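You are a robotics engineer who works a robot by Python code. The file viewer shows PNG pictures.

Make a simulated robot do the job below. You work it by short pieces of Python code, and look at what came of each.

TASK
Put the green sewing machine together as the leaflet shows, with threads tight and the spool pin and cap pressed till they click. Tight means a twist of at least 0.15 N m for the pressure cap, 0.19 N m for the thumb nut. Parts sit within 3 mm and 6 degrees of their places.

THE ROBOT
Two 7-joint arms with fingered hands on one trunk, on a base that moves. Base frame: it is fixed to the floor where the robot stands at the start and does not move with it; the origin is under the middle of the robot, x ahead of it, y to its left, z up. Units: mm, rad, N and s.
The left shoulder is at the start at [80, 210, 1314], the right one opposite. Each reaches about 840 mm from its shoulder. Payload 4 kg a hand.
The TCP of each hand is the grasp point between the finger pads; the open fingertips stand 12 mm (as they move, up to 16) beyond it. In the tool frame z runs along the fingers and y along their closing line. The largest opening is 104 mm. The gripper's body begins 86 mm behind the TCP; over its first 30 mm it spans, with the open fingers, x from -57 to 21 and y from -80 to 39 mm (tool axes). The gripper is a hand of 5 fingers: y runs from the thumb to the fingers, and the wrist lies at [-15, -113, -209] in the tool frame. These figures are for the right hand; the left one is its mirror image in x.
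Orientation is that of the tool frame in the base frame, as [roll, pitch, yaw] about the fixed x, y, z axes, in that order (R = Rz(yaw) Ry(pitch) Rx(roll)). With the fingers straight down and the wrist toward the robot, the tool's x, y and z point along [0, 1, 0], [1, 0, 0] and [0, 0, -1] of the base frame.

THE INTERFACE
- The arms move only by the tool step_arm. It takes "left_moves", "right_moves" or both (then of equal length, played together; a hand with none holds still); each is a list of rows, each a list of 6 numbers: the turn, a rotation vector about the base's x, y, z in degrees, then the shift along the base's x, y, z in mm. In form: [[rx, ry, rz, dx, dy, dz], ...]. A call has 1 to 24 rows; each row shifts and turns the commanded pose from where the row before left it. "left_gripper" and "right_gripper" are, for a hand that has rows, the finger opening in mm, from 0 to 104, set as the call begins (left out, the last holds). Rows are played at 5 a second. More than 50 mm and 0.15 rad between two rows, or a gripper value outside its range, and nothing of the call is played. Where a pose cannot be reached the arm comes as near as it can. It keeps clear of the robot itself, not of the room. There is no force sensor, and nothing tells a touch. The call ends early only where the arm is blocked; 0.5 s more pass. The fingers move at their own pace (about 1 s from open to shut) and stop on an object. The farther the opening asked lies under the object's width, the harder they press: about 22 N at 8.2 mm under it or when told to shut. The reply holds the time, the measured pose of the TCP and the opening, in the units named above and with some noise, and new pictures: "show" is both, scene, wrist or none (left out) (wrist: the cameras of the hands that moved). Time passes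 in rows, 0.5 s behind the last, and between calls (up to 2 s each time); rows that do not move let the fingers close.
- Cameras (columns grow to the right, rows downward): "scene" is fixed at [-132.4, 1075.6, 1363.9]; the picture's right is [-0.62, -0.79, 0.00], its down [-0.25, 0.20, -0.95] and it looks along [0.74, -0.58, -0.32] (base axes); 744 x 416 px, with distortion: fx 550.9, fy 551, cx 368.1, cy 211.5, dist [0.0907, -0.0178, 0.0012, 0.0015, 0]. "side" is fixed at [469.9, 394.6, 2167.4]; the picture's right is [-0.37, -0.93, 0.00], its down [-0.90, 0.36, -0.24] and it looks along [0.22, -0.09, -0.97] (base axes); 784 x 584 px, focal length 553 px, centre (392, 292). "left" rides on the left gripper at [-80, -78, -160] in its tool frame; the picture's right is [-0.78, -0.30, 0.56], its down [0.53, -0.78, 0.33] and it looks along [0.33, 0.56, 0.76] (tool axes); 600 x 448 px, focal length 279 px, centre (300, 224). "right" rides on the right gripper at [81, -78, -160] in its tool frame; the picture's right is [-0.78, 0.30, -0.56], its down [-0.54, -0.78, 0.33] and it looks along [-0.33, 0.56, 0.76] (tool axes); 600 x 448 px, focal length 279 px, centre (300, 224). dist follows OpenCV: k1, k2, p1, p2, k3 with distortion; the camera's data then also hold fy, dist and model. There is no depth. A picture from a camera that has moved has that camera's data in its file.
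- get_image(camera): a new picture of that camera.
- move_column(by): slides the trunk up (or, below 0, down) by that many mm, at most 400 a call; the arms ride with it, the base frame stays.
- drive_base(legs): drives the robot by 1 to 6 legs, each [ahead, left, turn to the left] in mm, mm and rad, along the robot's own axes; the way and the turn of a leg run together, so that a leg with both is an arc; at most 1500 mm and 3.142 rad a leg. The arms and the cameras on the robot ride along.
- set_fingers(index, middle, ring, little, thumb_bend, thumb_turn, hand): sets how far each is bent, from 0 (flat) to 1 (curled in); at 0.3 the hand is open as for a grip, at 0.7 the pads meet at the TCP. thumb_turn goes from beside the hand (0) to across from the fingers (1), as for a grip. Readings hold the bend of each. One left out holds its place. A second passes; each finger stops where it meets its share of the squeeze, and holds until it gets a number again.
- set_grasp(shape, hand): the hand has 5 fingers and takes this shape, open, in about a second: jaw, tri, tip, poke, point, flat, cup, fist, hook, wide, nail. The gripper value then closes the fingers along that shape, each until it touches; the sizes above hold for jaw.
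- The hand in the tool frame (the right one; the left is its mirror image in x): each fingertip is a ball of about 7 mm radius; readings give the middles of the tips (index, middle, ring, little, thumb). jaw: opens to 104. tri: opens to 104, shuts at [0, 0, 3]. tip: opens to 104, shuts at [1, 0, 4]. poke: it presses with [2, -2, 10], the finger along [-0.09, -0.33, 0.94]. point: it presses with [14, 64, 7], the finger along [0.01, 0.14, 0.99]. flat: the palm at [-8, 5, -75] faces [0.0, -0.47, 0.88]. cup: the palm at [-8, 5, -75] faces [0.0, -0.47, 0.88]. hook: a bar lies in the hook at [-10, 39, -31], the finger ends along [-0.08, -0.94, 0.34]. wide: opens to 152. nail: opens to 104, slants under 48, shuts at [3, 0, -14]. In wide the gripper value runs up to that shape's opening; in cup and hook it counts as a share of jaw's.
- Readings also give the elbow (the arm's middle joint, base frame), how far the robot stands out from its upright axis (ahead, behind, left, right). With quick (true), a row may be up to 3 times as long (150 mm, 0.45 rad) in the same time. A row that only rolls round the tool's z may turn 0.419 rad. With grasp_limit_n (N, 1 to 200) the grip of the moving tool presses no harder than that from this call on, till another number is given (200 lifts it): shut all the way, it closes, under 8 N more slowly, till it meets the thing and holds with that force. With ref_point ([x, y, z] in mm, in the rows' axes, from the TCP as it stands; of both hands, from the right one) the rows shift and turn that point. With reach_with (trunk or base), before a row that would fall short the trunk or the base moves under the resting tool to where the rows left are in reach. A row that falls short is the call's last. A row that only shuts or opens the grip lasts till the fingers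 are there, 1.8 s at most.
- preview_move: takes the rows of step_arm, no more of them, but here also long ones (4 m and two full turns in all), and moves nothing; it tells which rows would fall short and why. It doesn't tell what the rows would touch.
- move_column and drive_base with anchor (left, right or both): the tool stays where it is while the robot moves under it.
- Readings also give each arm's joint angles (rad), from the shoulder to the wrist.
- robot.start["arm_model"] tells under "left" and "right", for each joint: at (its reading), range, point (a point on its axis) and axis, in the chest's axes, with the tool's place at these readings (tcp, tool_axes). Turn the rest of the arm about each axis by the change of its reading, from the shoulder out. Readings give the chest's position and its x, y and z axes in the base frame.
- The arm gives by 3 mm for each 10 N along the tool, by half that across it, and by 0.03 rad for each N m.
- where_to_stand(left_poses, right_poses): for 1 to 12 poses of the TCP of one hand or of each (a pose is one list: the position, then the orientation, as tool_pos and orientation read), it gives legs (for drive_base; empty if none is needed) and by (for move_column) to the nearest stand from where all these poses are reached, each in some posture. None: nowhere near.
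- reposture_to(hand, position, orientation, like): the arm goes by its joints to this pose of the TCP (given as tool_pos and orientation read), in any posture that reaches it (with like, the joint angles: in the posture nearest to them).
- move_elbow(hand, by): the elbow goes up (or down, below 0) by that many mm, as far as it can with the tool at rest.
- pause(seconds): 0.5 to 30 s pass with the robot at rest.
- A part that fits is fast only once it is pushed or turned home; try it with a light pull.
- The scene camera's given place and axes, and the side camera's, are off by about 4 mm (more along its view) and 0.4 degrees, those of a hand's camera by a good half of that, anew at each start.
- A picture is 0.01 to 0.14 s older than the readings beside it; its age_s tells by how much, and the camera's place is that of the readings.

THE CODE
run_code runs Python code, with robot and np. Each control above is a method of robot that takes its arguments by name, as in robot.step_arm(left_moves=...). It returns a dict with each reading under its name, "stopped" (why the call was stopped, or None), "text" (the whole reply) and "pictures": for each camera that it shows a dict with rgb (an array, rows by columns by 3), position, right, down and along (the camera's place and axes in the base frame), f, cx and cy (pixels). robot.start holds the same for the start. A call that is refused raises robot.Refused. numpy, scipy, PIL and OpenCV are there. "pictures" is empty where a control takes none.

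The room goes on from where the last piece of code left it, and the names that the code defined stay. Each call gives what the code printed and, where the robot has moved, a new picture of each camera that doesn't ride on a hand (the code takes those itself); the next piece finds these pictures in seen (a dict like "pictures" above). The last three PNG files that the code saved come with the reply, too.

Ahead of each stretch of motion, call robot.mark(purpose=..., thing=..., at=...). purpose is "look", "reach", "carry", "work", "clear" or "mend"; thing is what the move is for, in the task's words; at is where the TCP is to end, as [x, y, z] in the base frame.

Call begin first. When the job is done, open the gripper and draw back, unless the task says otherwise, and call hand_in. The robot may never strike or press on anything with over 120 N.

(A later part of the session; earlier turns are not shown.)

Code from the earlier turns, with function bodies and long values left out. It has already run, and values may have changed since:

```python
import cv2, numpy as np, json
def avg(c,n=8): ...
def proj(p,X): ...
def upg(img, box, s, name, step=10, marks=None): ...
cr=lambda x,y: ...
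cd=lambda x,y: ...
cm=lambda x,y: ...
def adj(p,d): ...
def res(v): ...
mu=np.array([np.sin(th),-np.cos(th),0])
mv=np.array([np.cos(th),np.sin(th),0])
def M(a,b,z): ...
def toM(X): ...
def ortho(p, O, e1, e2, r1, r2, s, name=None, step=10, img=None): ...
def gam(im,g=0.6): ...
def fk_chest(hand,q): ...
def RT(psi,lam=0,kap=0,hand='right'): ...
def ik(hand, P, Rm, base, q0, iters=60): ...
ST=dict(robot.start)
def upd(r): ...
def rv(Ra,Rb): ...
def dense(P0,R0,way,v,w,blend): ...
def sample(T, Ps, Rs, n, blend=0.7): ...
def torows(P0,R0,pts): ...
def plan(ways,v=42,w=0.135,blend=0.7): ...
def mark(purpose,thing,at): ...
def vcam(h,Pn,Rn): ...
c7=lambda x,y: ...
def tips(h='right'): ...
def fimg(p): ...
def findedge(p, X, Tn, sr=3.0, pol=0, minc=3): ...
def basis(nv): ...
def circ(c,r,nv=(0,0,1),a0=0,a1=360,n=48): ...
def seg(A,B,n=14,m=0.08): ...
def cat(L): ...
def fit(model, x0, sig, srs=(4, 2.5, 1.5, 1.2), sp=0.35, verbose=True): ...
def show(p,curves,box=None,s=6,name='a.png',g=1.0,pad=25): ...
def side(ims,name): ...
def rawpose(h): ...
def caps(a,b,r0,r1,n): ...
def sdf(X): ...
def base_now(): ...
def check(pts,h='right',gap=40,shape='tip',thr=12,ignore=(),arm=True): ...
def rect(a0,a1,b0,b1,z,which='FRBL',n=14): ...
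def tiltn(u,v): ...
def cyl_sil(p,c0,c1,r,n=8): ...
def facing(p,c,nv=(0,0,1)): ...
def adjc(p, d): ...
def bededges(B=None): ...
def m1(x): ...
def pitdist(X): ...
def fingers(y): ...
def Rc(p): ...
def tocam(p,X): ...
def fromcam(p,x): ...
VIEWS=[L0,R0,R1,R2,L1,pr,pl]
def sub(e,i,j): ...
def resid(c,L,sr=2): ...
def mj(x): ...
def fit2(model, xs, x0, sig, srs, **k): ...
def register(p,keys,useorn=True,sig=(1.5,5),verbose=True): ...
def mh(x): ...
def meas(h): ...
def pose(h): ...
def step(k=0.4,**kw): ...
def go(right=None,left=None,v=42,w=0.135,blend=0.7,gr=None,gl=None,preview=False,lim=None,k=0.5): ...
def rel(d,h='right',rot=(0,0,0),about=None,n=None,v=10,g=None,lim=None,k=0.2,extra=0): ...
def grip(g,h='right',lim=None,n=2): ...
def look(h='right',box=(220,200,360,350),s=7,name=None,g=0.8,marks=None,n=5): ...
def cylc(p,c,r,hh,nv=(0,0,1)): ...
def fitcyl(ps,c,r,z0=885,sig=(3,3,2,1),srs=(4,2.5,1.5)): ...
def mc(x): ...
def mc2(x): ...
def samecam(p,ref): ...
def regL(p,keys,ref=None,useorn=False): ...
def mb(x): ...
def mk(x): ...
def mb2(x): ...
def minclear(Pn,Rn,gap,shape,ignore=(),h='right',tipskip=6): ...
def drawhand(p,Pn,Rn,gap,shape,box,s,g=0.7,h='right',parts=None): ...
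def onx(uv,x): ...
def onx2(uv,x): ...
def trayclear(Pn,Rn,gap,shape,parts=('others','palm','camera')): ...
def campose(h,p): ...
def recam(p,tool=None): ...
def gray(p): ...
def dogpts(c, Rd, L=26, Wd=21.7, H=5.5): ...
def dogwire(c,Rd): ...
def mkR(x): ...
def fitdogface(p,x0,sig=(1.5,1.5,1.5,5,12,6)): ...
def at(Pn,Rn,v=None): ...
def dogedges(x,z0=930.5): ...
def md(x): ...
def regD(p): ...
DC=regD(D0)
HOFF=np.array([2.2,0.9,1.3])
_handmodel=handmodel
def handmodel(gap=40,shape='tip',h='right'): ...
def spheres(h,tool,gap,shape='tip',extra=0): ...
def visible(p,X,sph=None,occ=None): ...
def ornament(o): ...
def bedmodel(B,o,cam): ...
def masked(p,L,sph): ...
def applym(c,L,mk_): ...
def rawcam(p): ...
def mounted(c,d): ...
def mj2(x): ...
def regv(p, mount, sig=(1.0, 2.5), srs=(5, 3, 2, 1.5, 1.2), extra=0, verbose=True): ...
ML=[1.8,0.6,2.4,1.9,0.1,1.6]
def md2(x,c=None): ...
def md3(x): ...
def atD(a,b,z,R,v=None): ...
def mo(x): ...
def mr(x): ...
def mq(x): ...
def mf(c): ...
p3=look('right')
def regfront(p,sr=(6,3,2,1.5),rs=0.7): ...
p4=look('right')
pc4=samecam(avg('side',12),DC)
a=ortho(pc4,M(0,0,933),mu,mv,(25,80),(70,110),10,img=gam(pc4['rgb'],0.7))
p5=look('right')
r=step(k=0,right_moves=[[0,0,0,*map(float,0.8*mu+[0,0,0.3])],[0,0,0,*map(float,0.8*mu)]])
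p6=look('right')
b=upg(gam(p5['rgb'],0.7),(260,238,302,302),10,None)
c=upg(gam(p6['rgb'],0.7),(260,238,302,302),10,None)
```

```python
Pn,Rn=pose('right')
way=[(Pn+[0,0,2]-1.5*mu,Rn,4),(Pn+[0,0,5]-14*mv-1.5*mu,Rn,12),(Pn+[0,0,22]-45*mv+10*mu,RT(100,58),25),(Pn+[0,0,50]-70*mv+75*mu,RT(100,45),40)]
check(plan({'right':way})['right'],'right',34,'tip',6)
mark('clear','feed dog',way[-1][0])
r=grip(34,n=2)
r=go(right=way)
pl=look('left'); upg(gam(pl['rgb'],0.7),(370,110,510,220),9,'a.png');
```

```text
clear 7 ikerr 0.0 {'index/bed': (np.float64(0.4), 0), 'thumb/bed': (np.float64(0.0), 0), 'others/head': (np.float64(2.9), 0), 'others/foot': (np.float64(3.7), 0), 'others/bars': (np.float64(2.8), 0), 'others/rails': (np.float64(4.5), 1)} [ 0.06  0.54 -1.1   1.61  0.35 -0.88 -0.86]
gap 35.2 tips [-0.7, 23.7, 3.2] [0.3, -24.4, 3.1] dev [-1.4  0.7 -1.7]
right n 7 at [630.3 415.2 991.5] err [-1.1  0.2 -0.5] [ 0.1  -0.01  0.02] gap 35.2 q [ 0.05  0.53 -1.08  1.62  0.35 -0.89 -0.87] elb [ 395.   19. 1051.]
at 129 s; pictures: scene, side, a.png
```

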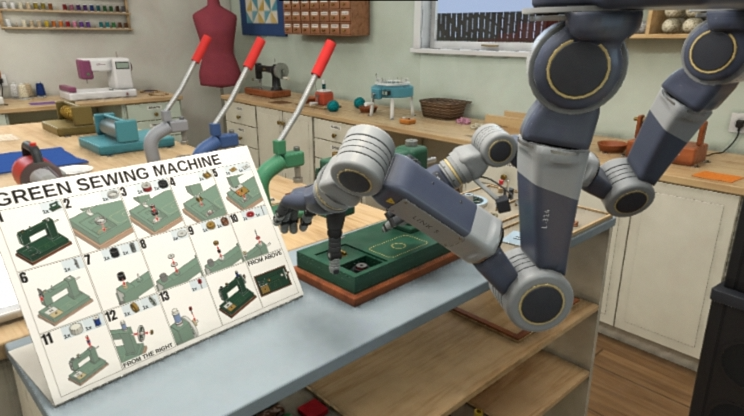

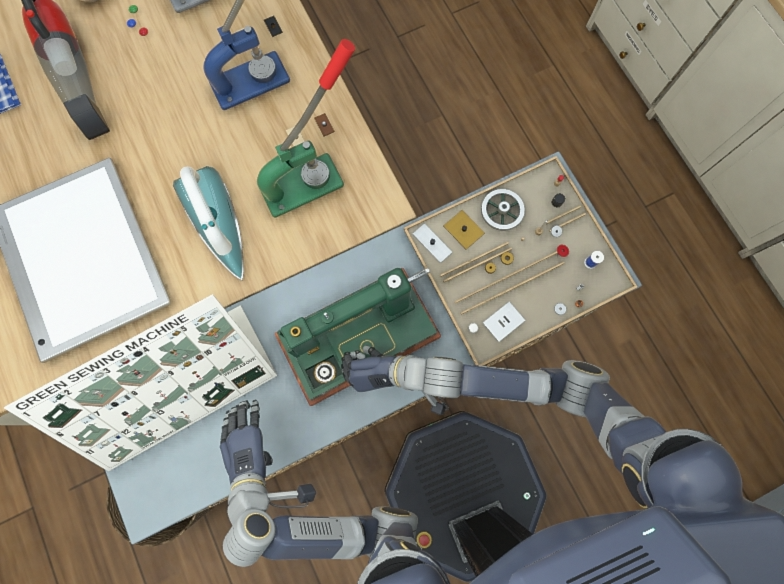

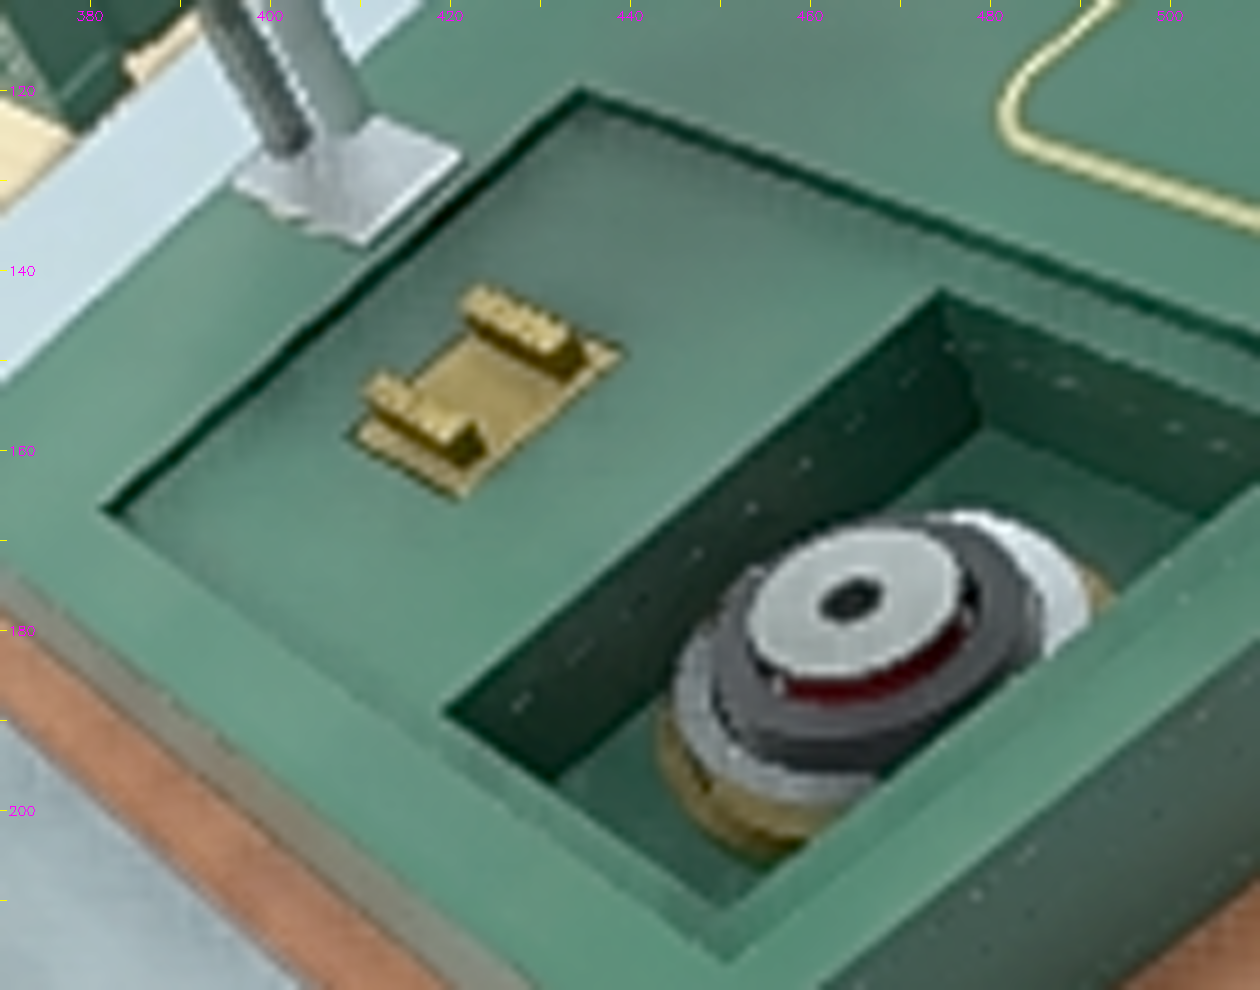

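```python
for i,v in enumerate(VIEWS):
    if 'tips' in v: print(i,v['hand'],np.round(v['tool'][0]),v['tips'][0],v['tips'][4])
a=upg(gam(pl['rgb'],0.7),(310,335,365,395),12,None); b=upg(gam(pl['rgb'],0.7),(235,180,305,245),11,None); side([a,b],'a.png')
upg(gam(pl['rgb'],0.7),(480,40,600,200),6,'b.png');
```

```text
Traceback (most recent call last):
  File "code103", line 3, in <module>
    if 'tips' in v: print(i,v['hand'],np.round(v['tool'][0]),v['tips'][0],v['tips'][4])
                            ~^^^^^^^^
KeyError: 'hand'
at 129 s; pictures: none, as the robot has not moved
```

```python
for i,v in enumerate(VIEWS):
    if 'tips' in v: print(i,v.get('hand'),np.round(v['tool'][0]),v['tips'][0],v['tips'][4])
a=upg(gam(pl['rgb'],0.7),(310,335,365,395),12,None); b=upg(gam(pl['rgb'],0.7),(235,180,305,245),11,None); side([a,b],'a.png')
upg(gam(pl['rgb'],0.7),(480,40,600,200),6,'b.png');
```

```text
5 None [635. 495. 938.] [ 0.2 23.5  4. ] [ -0.9 -25.8   3. ]
6 None [ 551.  646. 1032.] [-6.7 57.9  3. ] [  0.1 -59.6   2.4]
7 None [631. 499. 931.] [ 0.2 23.5  4. ] [ -0.9 -25.8   3. ]
8 None [ 551.  646. 1032.] [-6.7 57.9  3. ] [  0.1 -59.6   2.4]
9 None [631. 499. 931.] [ 0.2 23.5  4. ] [ -0.9 -25.8   3. ]
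10 None [631. 499. 931.] [ 0.2 23.5  4. ] [ -0.9 -25.8   3. ]
11 None [631. 499. 931.] [ 0.2 23.5  4. ] [ -0.9 -25.8   3. ]
12 None [633. 498. 928.] [ 0.  26.2  4.2] [ -0.2 -30.    2.9]
13 None [ 552.  647. 1033.] [-6.7 57.9  3. ] [  0.1 -59.6   2.4]
14 None [615. 442. 975.] [ 0.6 28.8  3.9] [  0.6 -30.4   3.3]
15 right [ 591. -219.  938.] [ 0.6 28.8  3.9] [  0.6 -30.4   3.3]
16 right [ 592. -219.  901.] [ 0.9 19.2  3.8] [  0.8 -22.    3.1]
17 right [632. 497. 941.] [ 0.9 19.2  3.8] [  1.1 -21.3   3. ]
18 left [ 552.  646. 1032.] [-6.7 57.9  3. ] [  0.1 -59.6   2.4]
19 right [632. 495. 932.] [ 0.9 19.2  3.8] [  1.1 -21.3   3. ]
20 left [ 552.  646. 1032.] [-6.7 57.9  3. ] [  0.1 -59.6   2.4]
21 left [ 552.  646. 1032.] [-6.7 57.9  3. ] [  0.1 -59.6   2.4]
22 right [ 869. -136.  930.] [-0.1 24.2  4.5] [ -0.8 -24.4   3.5]
23 right [ 867. -137.  898.] [-0.3 14.1  4.8] [ -0.3 -16.5   2.6]
24 right [632. 497. 938.] [ 1.2 15.3  4.4] [  0.3 -14.7   3.3]
25 left [ 552.  646. 1032.] [-6.7 57.9  3. ] [  0.1 -59.6   2.4]
26 right [632. 494. 936.] [ 1.2 15.3  4.4] [  0.3 -14.7   3.3]
27 left [ 552.  646. 1032.] [-6.7 57.9  3. ] [  0.1 -59.6   2.4]
28 left [ 552.  646. 1032.] [-6.7 57.9  3. ] [  0.1 -59.6   2.4]
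29 right [607. 426. 984.] [-0.2 20.7  4.7] [ -0.2 -22.2   3. ]
30 right [ 716. -215.  928.] [ 0.7 22.3  4.3] [ -0.1 -23.4   3.1]
31 right [ 710. -219.  899.] [ 0.6 17.4  4.4] [  0.1 -19.6   2.5]
32 right [ 710. -219.  899.] [ 0.4 16.3  4.5] [  0.1 -19.6   2.5]
33 right [ 714. -218.  899.] [2.1 9.5 3.1] [  1.1 -11.1   2.3]
34 right [ 716. -219.  925.] [-0.1 23.8  3.7] [  0.5 -24.9   3.1]
35 right [ 717. -218.  960.] [ 0.2 16.8  3.8] [ -0.3 -16.4   1.5]
36 right [628. 429. 950.] [1.8 3.9 3.8] [-0.4 -6.1  2.8]
37 left [ 552.  646. 1032.] [-6.7 57.9  3. ] [  0.1 -59.6   2.4]
38 right [685. -86. 924.] [  2.   26.1 -14.2] [  0.9 -27.2 -15.6]
39 right [680. -88. 921.] [-0.4 21.2  4.6] [  0.7 -22.6   2.3]
40 right [680. -89. 902.] [-0.4 21.2  4.6] [  0.8 -23.4   3.1]
41 right [680. -89. 902.] [ 1.4 12.4  4.4] [  1.9 -18.8   3.1]
42 right [680. -89. 924.] [ 0.8 14.2  3.8] [ -0.2 -19.    3.6]
43 right [680. -89. 924.] [ 0.8 14.2  3.8] [  1.  -19.7   3. ]
44 right [647. 335. 947.] [ 0.8 14.2  3.8] [  0.9 -19.1   2.9]
45 right [636. 335. 978.] [ 0.2 24.8  4. ] [  0.5 -25.7   3.4]
46 left [ 552.  646. 1032.] [-6.7 57.9  3. ] [  0.1 -59.6   2.4]
47 right [636. 335. 978.] [ 0.2 24.8  4. ] [  0.5 -25.7   3.4]
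48 left [ 552.  646. 1032.] [-6.7 57.9  3. ] [  0.1 -59.6   2.4]
49 right [640. 327. 954.] [ 0.2 24.8  4. ] [  0.5 -25.7   3.4]
50 right [642. 328. 945.] [ 0.2 16.9  3.4] [ -0.1 -18.8   2.9]
51 left [ 552.  646. 1032.] [-6.7 57.9  3. ] [  0.1 -59.6   2.4]
52 right [664. 499. 943.] [-0.1 14.1  3.6] [ -0.1 -15.6   3.2]
53 left [ 552.  646. 1032.] [-6.7 57.9  3. ] [  0.1 -59.6   2.4]
54 right [689. 503. 941.] [-0.5 15.   3.6] [ -0.1 -14.5   2.9]
55 right [690. 503. 944.] [-0.5 15.   3.6] [ -0.1 -14.5   2.9]
56 right [692. 501. 941.] [-0.5 15.   3.6] [  2.  -15.    3.9]
57 right [692. 499. 942.] [ 0.6 16.4  3.5] [  2.  -15.    3.9]
58 right [692. 498. 942.] [ 0.6 16.4  3.5] [ -0.2 -13.8   1.8]
59 left [ 552.  646. 1032.] [-6.7 57.9  3. ] [  0.1 -59.6   2.4]
at 129 s; pictures: a.png, b.png
```

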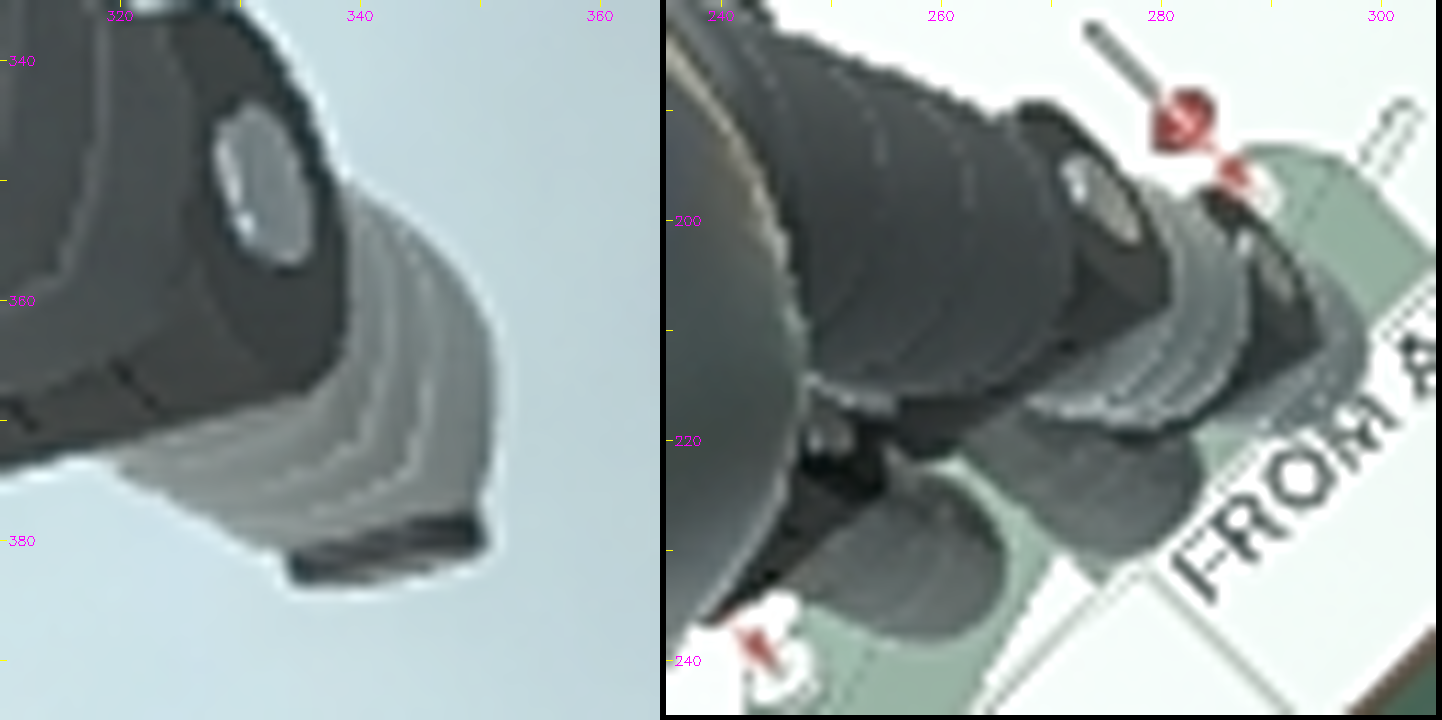

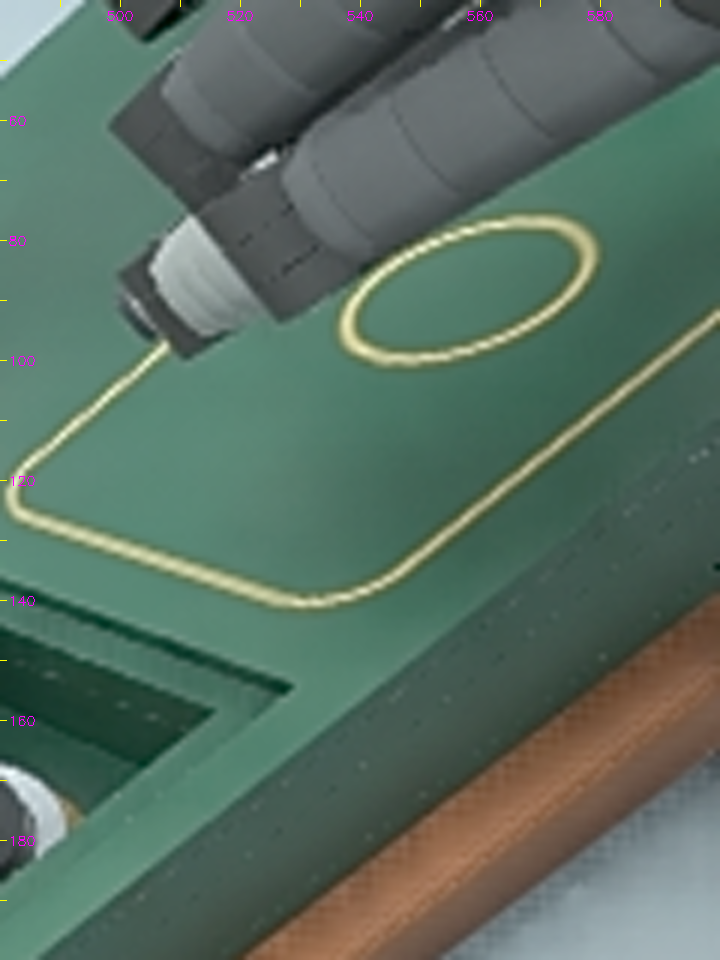

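```python
v=VIEWS[38]; Pn,Rn=v['tool']; T=v['tips']
upg(gam(v['rgb'],0.6),(245,215,345,345),9,'a.png',marks=proj(v,np.array([Pn+Rn@(T[0]+HOFF),Pn+Rn@(T[4]+HOFF),Pn+Rn@[2,0,-4],Pn+Rn@[2,19,-4],Pn+Rn@[2,-19,-4]])))
print(np.round(Rn,2))
c=np.array([594.9,68.1,889])
ims=[]
for i,v in enumerate(VIEWS):
    x=tocam(v,c)
    if x[2]>50:
        u=proj(v,c)[0]
        if 30<u[0]<570 and 30<u[1]<420 and x[2]<450: print(i,u.round(),x.round(),v['position'].round())
pc=samecam(avg('side',12),DC)
ortho(pc,np.array([0,0,889.]),np.array([0,-1.,0]),np.array([1.,0,0]),(-180,20),(510,700),5,'b.png');
```

```text
[[-0.53  0.85  0.  ]
 [ 0.85  0.53 -0.  ]
 [-0.    0.   -1.  ]]
0 [493. 211.] [265. -18. 383.] [ 447.  156. 1323.]
2 [120. 419.] [-220.  239.  341.] [ 657.  140. 1350.]
3 [122. 153.] [-89. -36. 140.] [ 509.   83. 1035.]
at 129 s; pictures: a.png, b.png
```

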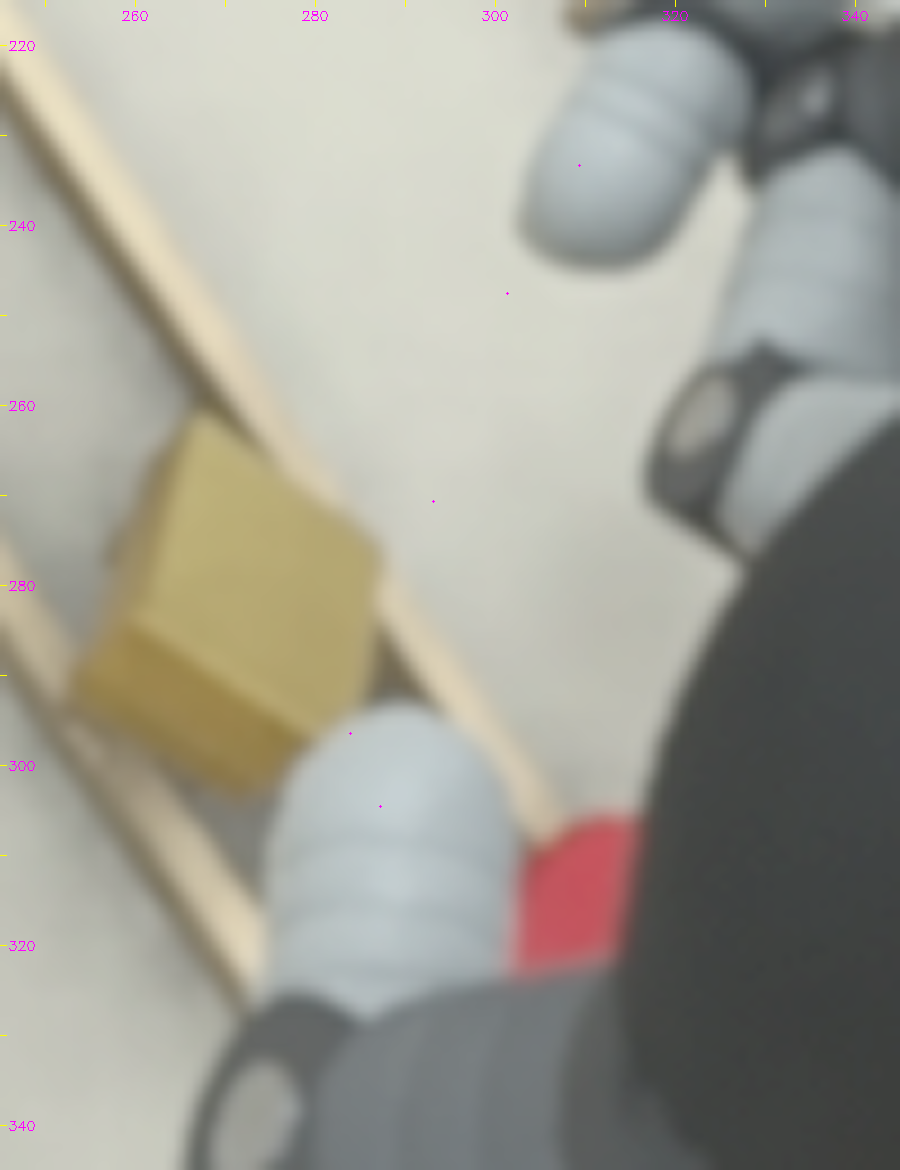

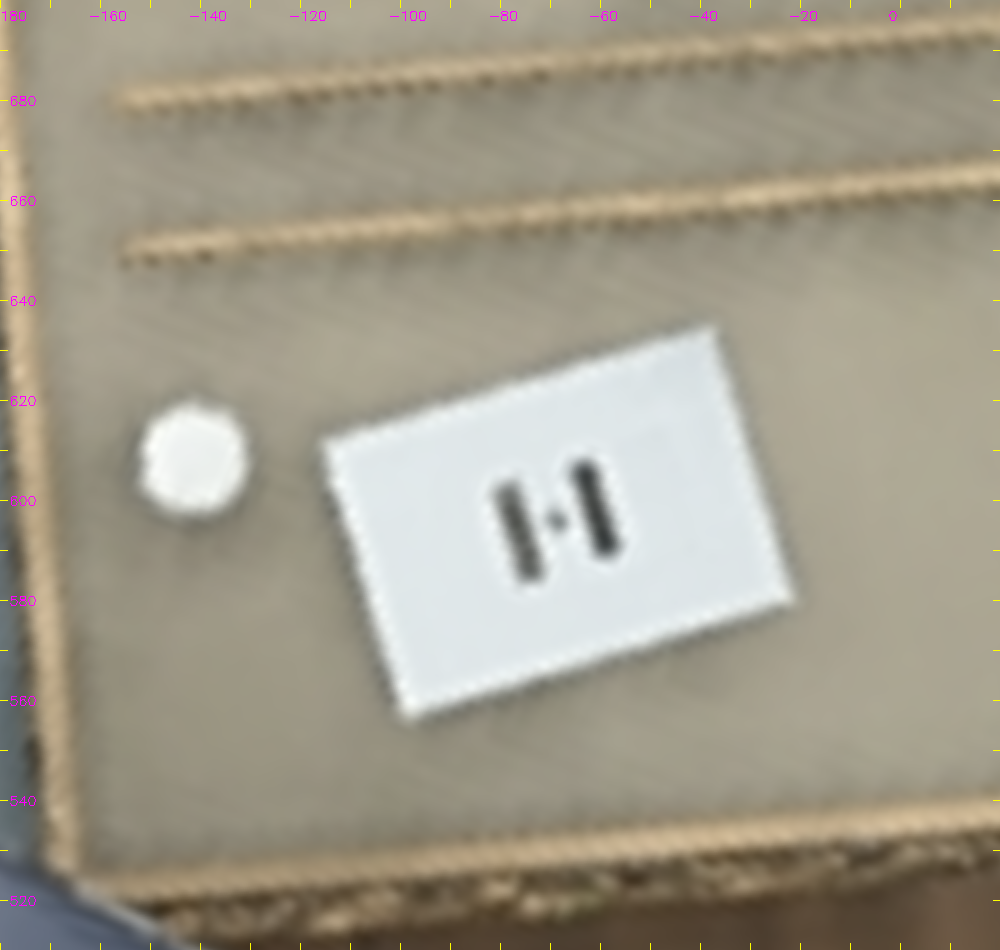

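```python
plc=regv(pl,ML,sig=(1.0,2.0))
def ml(x):
    a,b,z0,H2,Lr,Wr,sp=x; L=[]
    for s in (-1,1):
        a0,a1,b0,b1=a+s*sp-Wr/2,a+s*sp+Wr/2,b-Lr/2,b+Lr/2
        L+=[(plc,seg(M(a1,b0,H2),M(a1,b1,H2),8)),(plc,seg(M(a0,b0,H2),M(a0,b1,H2),8)),(plc,seg(M(a0,b0,z0),M(a0,b1,z0),8)),(plc,seg(M(a0,b0,z0),M(a1,b0,z0),3)),(plc,seg(M(a0,b0,H2),M(a1,b0,H2),3)),(plc,seg(M(a0,b1,H2),M(a1,b1,H2),3)),(plc,seg(M(a1,b0,z0),M(a1,b0,H2),3)),(plc,seg(M(a0,b1,z0),M(a0,b1,H2),3))]
    return L
xl=fit(ml,[53,101.4,925.8,933,18,4.2,8.3],[0.3,0.3,1,1,1,0.5,0.3],srs=(1.5,1.2,1.0))
a=show(plc,[e[1] for e in ml(xl)],box=(400,135,445,172),s=18,name=None,g=0.7); b=upg(gam(plc['rgb'],0.7),(400,135,445,172),18,None); side([a,b],'a.png')
v=VIEWS[3]; upg(gam(v['rgb'],1.2),(30,60,220,250),6,'b.png');
```

```text
reg [-1.1 -0.5  0.2 -0.9  1.1  0.8] (334, 0.16)
fit [ 52.93 101.5  926.87 932.65  18.17   3.68   7.95] sd [0.12 0.26 0.31 0.27 0.31 0.13 0.06] n 73 med 0.08
at 129 s; pictures: a.png, b.png
```

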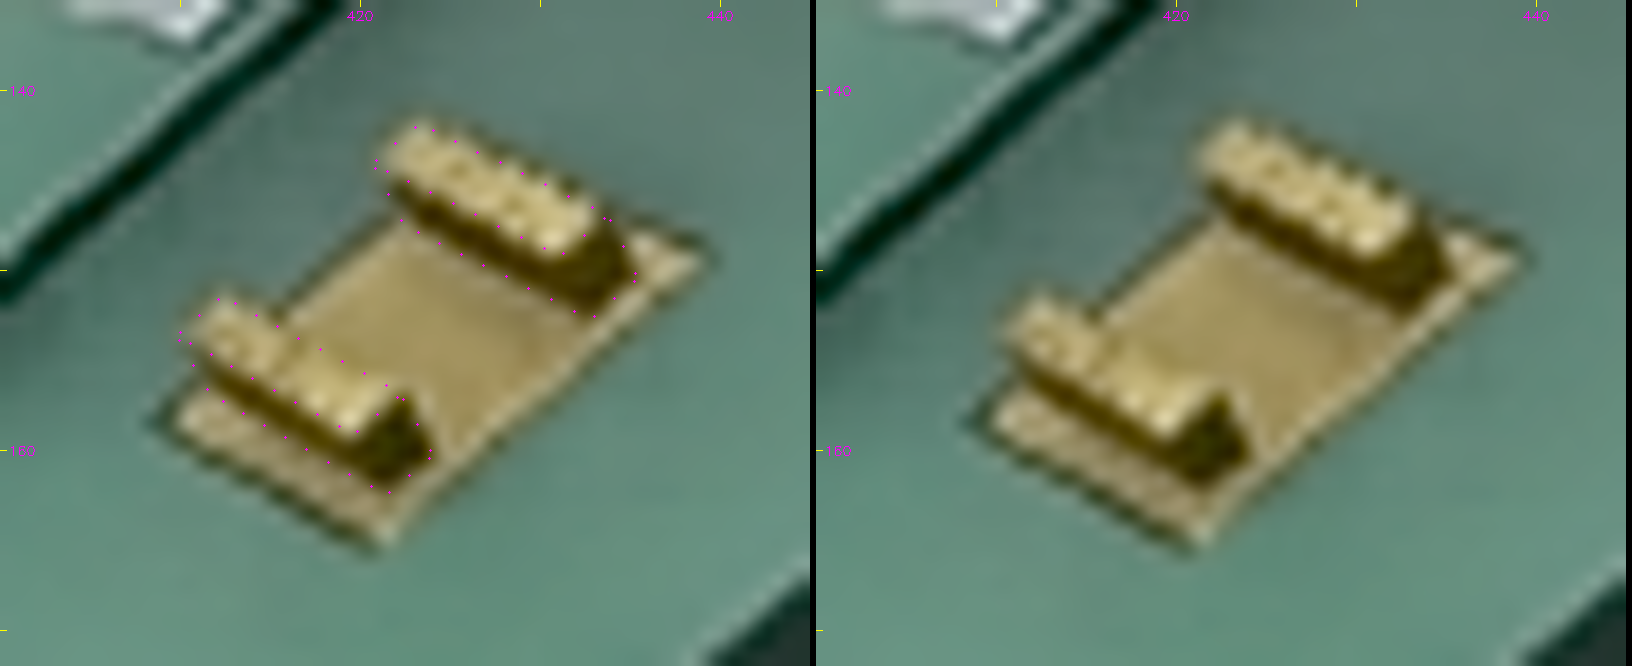

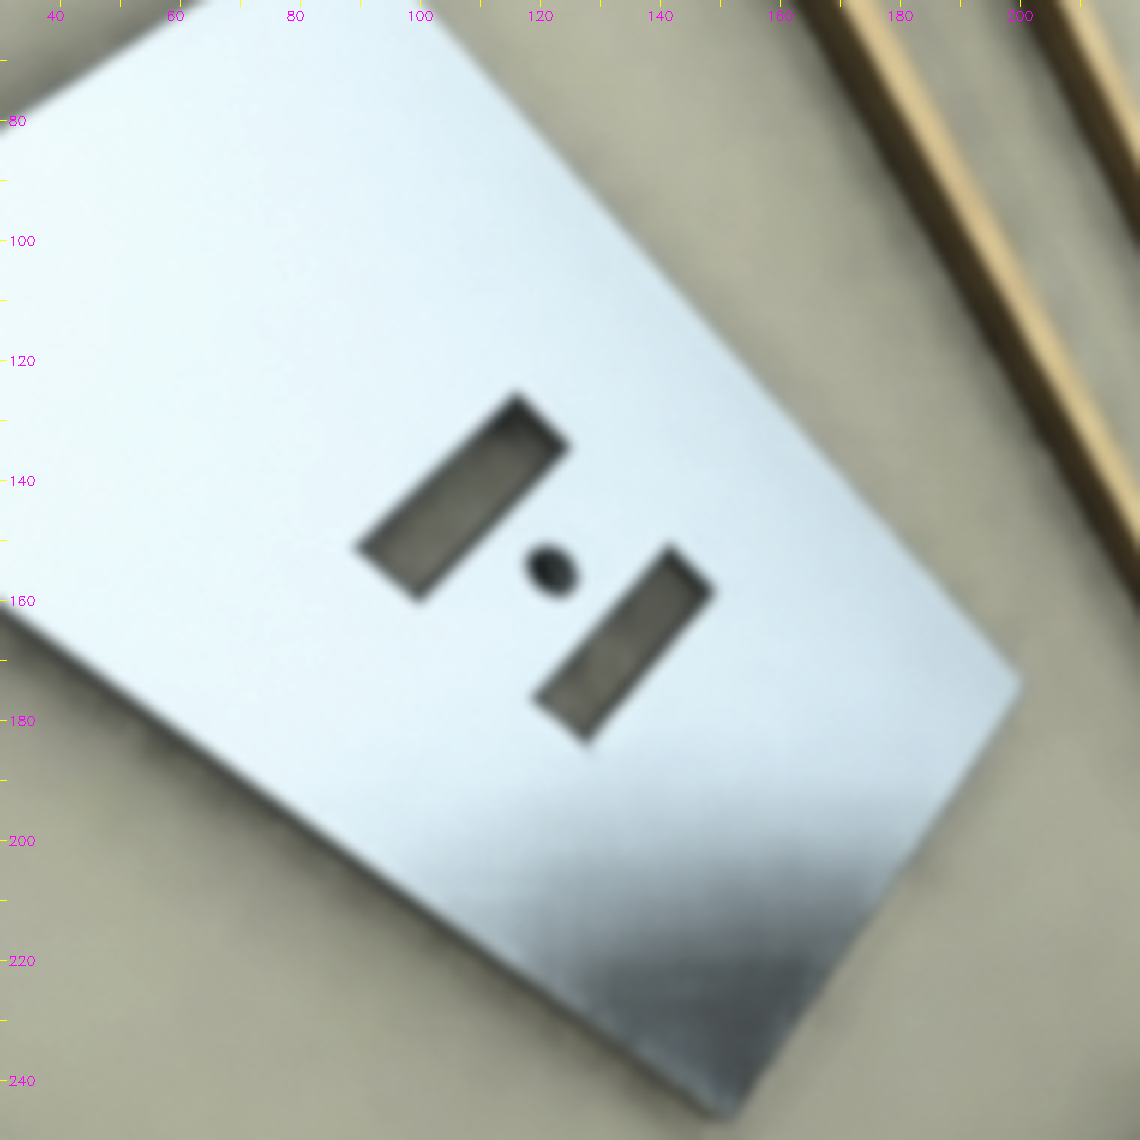

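```python
_hm0=_handmodel if '_hm0' not in globals() else _hm0
def _handmodel(gap=40,shape='tip',h='right'):
    o=_hm0(gap,shape,h)
    if shape=='nail':
        y=gap/2+7.3; s=1 if h=='right' else -1
        dip=(4,y+15,-23); pip=(8,min(y+25,58),-42); ip=(3,-(y+17),-26); mp=(5,-40-0.3*y,-60)
        o['index']=np.array(caps((13,26,-68),pip,11.5,10,5)+caps(pip,dip,10,8.5,4)+caps(dip,(2,y,-14),8.5,7.5,4))
        o['thumb']=np.array(caps((8,-42,-95),mp,19,15,4)+caps(mp,ip,12,10,5)+caps(ip,(1,-y,-15.5),10,8.5,4))
        for k in('index','thumb'): o[k][:,0]*=s
    return o
NPc=np.array([595.3,68.3,885.]); psn=16.8
ln=np.array([-np.sin(np.radians(psn)),np.cos(np.radians(psn)),0]); sn=np.array([np.cos(np.radians(psn)),np.sin(np.radians(psn)),0])
GN=np.array([3.7,0.5,-3.0])
def atN(P,R,v=None):
    t=(np.array(P,float)-R@GN,R); return t if v is None else t+(v,)
Rn_=RT(psn,0); PN=NPc-20*ln
way=[(np.array([590,250,1000.]),RT(62,22),45),atN(PN+[0,0,60]+[0,15,0],RT(22,2),40),atN(PN+[0,0,22],Rn_,20)]
pts=go(right=way,preview=True)['right']; check(pts,'right',56,'nail',12)
for ap,bp,kap in ((105,70,0),(100,70,0),(95,70,0),(90,70,0),(85,68,8),(80,68,8),(75,68,8),(75,68,14)):
    R=RT(6.75,0,-kap); w_=atN(M(ap,bp,934),R); print(ap,bp,kap,toM(w_[0]+R@[0,0,-100]).round(0),end=' '); check([w_],'right',56,'nail',8,ignore=('bed',))
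```

```text
15 every row is in reach
right 
clear 15 ikerr 0.0 {} [ 0.76 -0.08 -0.53  1.9   0.28 -1.27 -0.53]
105 70 0 [ 109.   70. 1031.] clear 1 ikerr 0.0 {'palm/head': (np.float64(6.1), 0)} [-0.65  0.77 -0.47  0.98 -0.2  -1.3   0.97]
100 70 0 [ 104.   69. 1031.] clear 1 ikerr 0.0 {'palm/head': (np.float64(1.1), 0)} [-0.67  0.78 -0.47  0.96 -0.2  -1.3   0.98]
95 70 0 [  99.   69. 1031.] clear 1 ikerr 0.0 {'index/head': (np.float64(6.0), 0), 'palm/head': (np.float64(-3.7), 0)} [-0.68  0.79 -0.47  0.94 -0.2  -1.29  0.99]
90 70 0 [  94.   70. 1031.] clear 1 ikerr 0.0 {'index/head': (np.float64(4.9), 0), 'palm/head': (np.float64(-8.4), 0)} [-0.69  0.81 -0.46  0.92 -0.2  -1.29  1.  ]
85 68 8 [  89.   54. 1030.] clear 1 ikerr 0.0 {'index/head': (np.float64(1.7), 0), 'index/bars': (np.float64(7.1), 0), 'palm/head': (np.float64(-6.7), 0)} [-0.72  0.74 -0.48  0.97 -0.36 -1.24  1.1 ]
80 68 8 [  84.   54. 1030.] clear 1 ikerr 0.0 {'index/head': (np.float64(1.7), 0), 'index/foot': (np.float64(4.4), 0), 'index/bars': (np.float64(2.2), 0), 'others/head': (np.float64(6.9), 0), 'palm/head': (np.float64(-6.7), 0)} [-0.73  0.75 -0.48  0.95 -0.36 -1.24  1.11]
75 68 8 [  79.   54. 1030.] clear 1 ikerr 0.0 {'index/head': (np.float64(1.7), 0), 'index/foot': (np.float64(-0.3), 0), 'index/bars': (np.float64(-2.8), 0), 'others/head': (np.float64(4.5), 0), 'palm/head': (np.float64(-6.7), 0), 'palm/bars': (np.float64(6.6), 0)} [-0.75  0.76 -0.48  0.93 -0.36 -1.23  1.12]
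75 68 14 [  79.   44. 1028.] clear 1 ikerr 0.0 {'index/head': (np.float64(0.4), 0), 'index/foot': (np.float64(0.9), 0), 'index/bars': (np.float64(-1.3), 0), 'others/head': (np.float64(2.8), 0), 'palm/head': (np.float64(-1.8), 0)} [-0.76  0.71 -0.49  0.96 -0.49 -1.2   1.19]
at 129 s; pictures: scene, side
```

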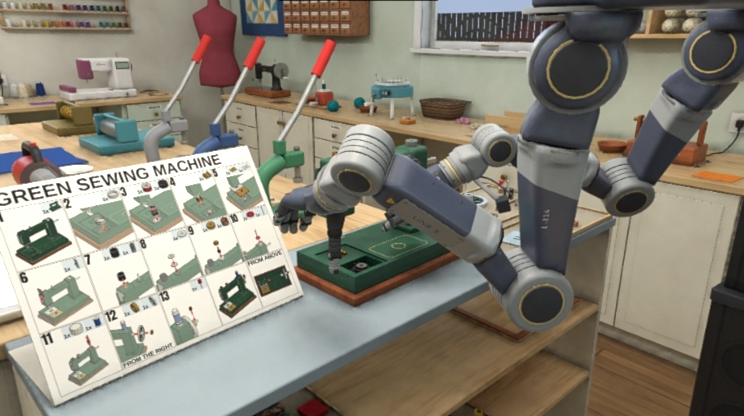

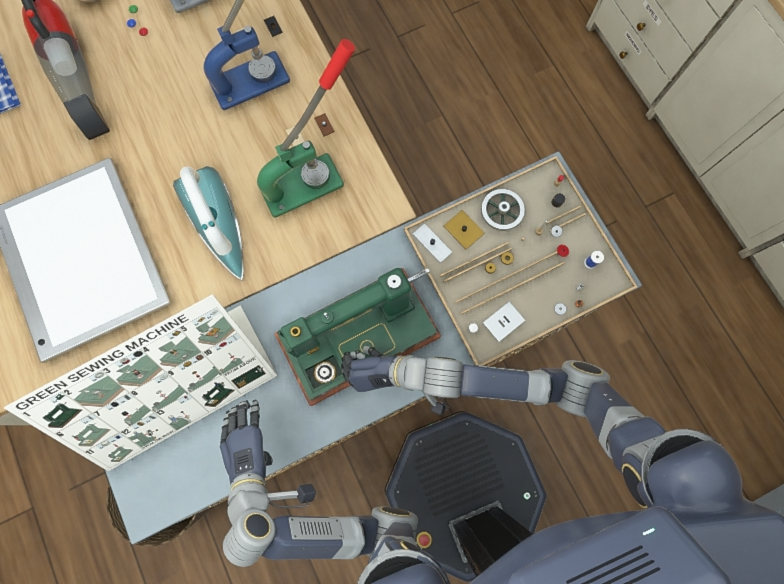

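```python
PN=NPc-12*ln
way=[(np.array([590,250,1000.]),RT(62,22),45),atN(PN+[0,0,60]+[0,15,0],RT(22,2),40),atN(PN+[0,0,22],Rn_,20)]
mark('reach','needle plate',atN(PN,Rn_)[0])
r=upd(robot.set_grasp(shape='nail',hand='right')); print(r['right_finger_gap'],tips('right')[[0,4]])
r=go(right=way,gr=56); print(tips('right'),ST['right_bend'])
p=look('right'); Pn,Rn=pose('right'); T=tips('right')
cor=[NPc+[0,0,4]+i*40.5*ln+j*28.5*sn for i,j in ((1,1),(1,-1),(-1,-1),(-1,1))]
show(p,[seg(cor[i],cor[(i+1)%4],20) for i in range(4)]+[np.array([Pn+Rn@(T[0]+HOFF),Pn+Rn@(T[4]+HOFF)])],box=(190,170,390,370),s=6,name='a.png',g=0.8);
```

```text
101.7 [[  0.7  57.6   3.1]
 [ -0.2 -59.2   1.5]]
right n 15 at [599.2  52.7 903. ] err [-0.2 -0.4 -1. ] [-0.34 -0.06  0.22] gap 56.1 q [ 0.67 -0.09 -0.48  1.91  0.26 -1.26 -0.51] elb [ 214.   64. 1017.]
[[ -0.1  34.7  -8.3]
 [ -9.1  -4.3 -47. ]
 [-24.8  -7.6 -55.5]
 [-35.9  -8.9 -62. ]
 [  0.  -36.3  -9.3]] [0.53, 0.93, 0.95, 0.96, 0.38, 1.0]
at 134 s; pictures: scene, side, a.png
```

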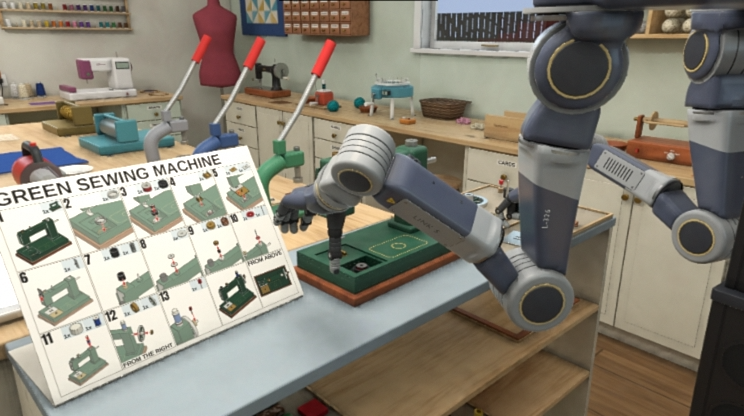

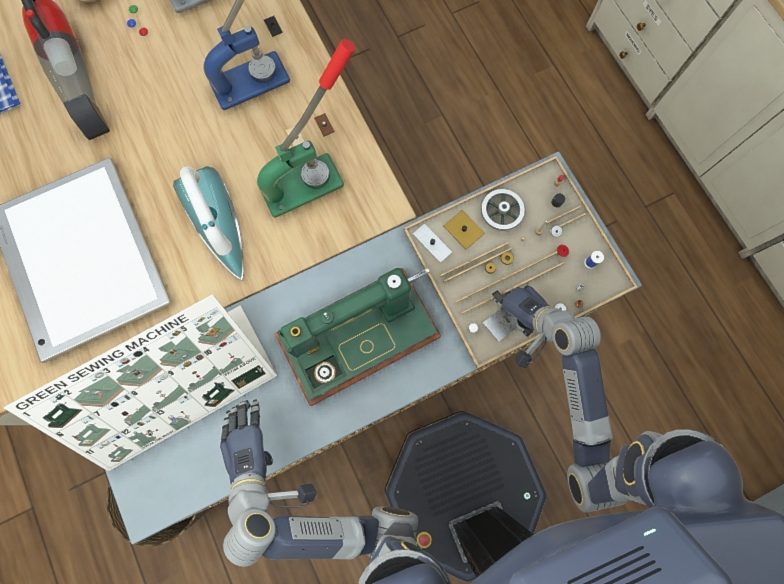

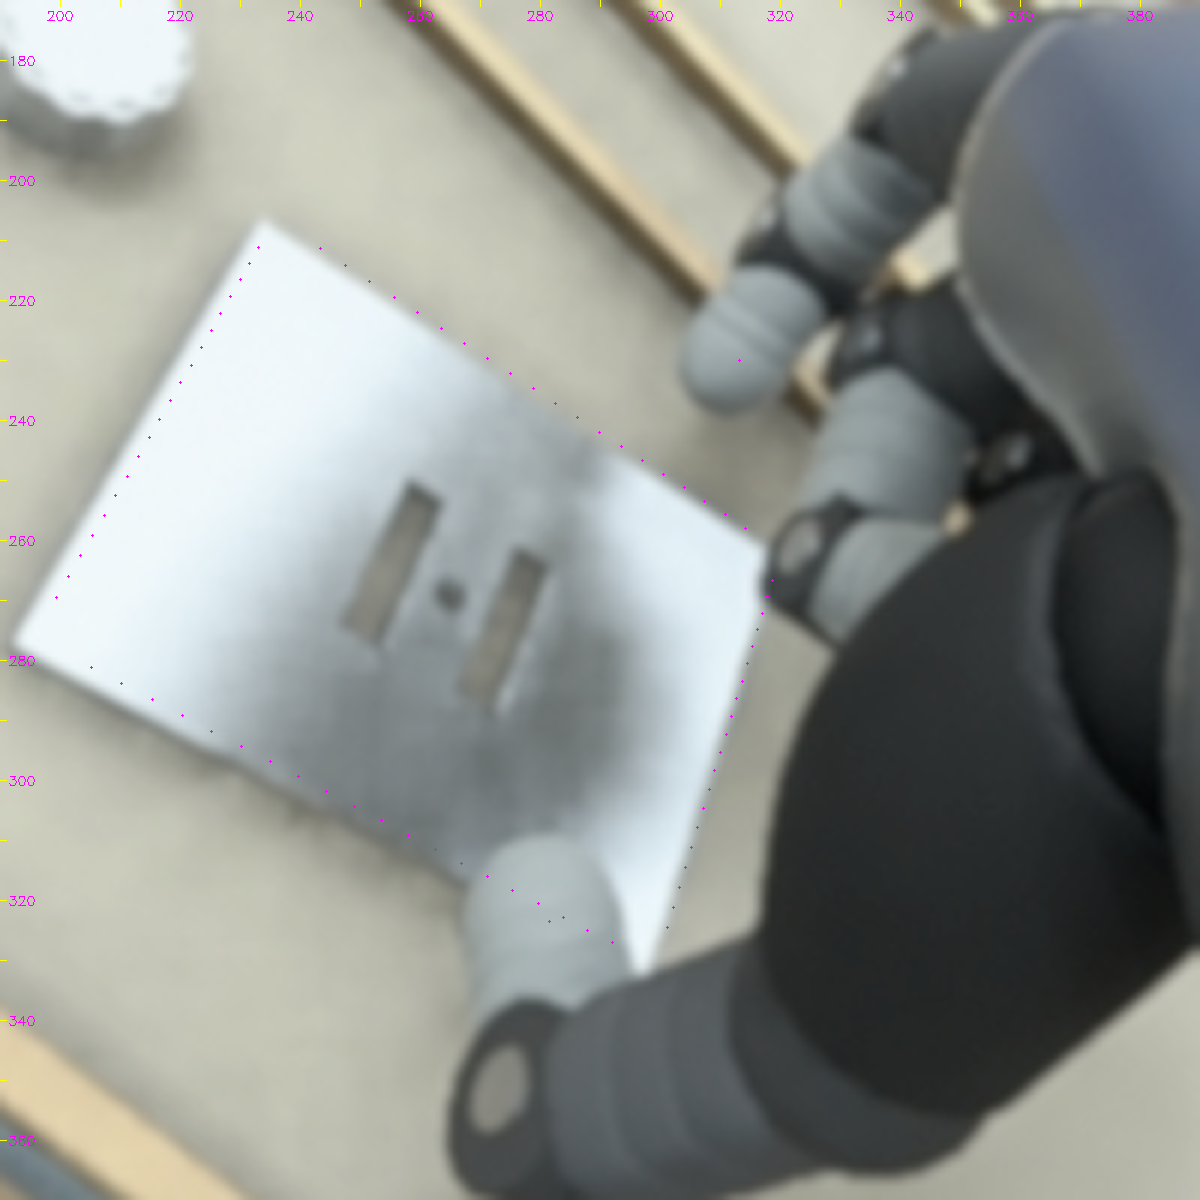

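```python
ims=[]
for il,ir in ((6,5),(13,12),(21,19),(28,26),(37,36)):
    v=VIEWS[il]; Pn_,Rn2=VIEWS[ir]['tool']; T_=VIEWS[ir]['tips']; c=adjc(v,mounted(v,np.array(ML)))
    X=np.array([Pn_+Rn2@T_[0],Pn_+Rn2@T_[4]]); u=proj(c,X).mean(0); box=(int(u[0])-35,int(u[1])-35,min(600,int(u[0])+35),int(u[1])+35)
    ims.append(upg(gam(v['rgb'],0.6),box,7,None,marks=proj(c,X)))
side(ims[:3],'a.png'); side(ims[3:],'b.png')
psc=avg('scene',10); v=VIEWS[47]
a=upg(gam(psc['rgb'],0.7),(315,235,355,285),14,None); b=upg(gam(v['rgb'],0.7),(385,15,435,55),12,None); side([a,b],'c.png')
```

```text
at 134 s; pictures: a.png, b.png, c.png
```

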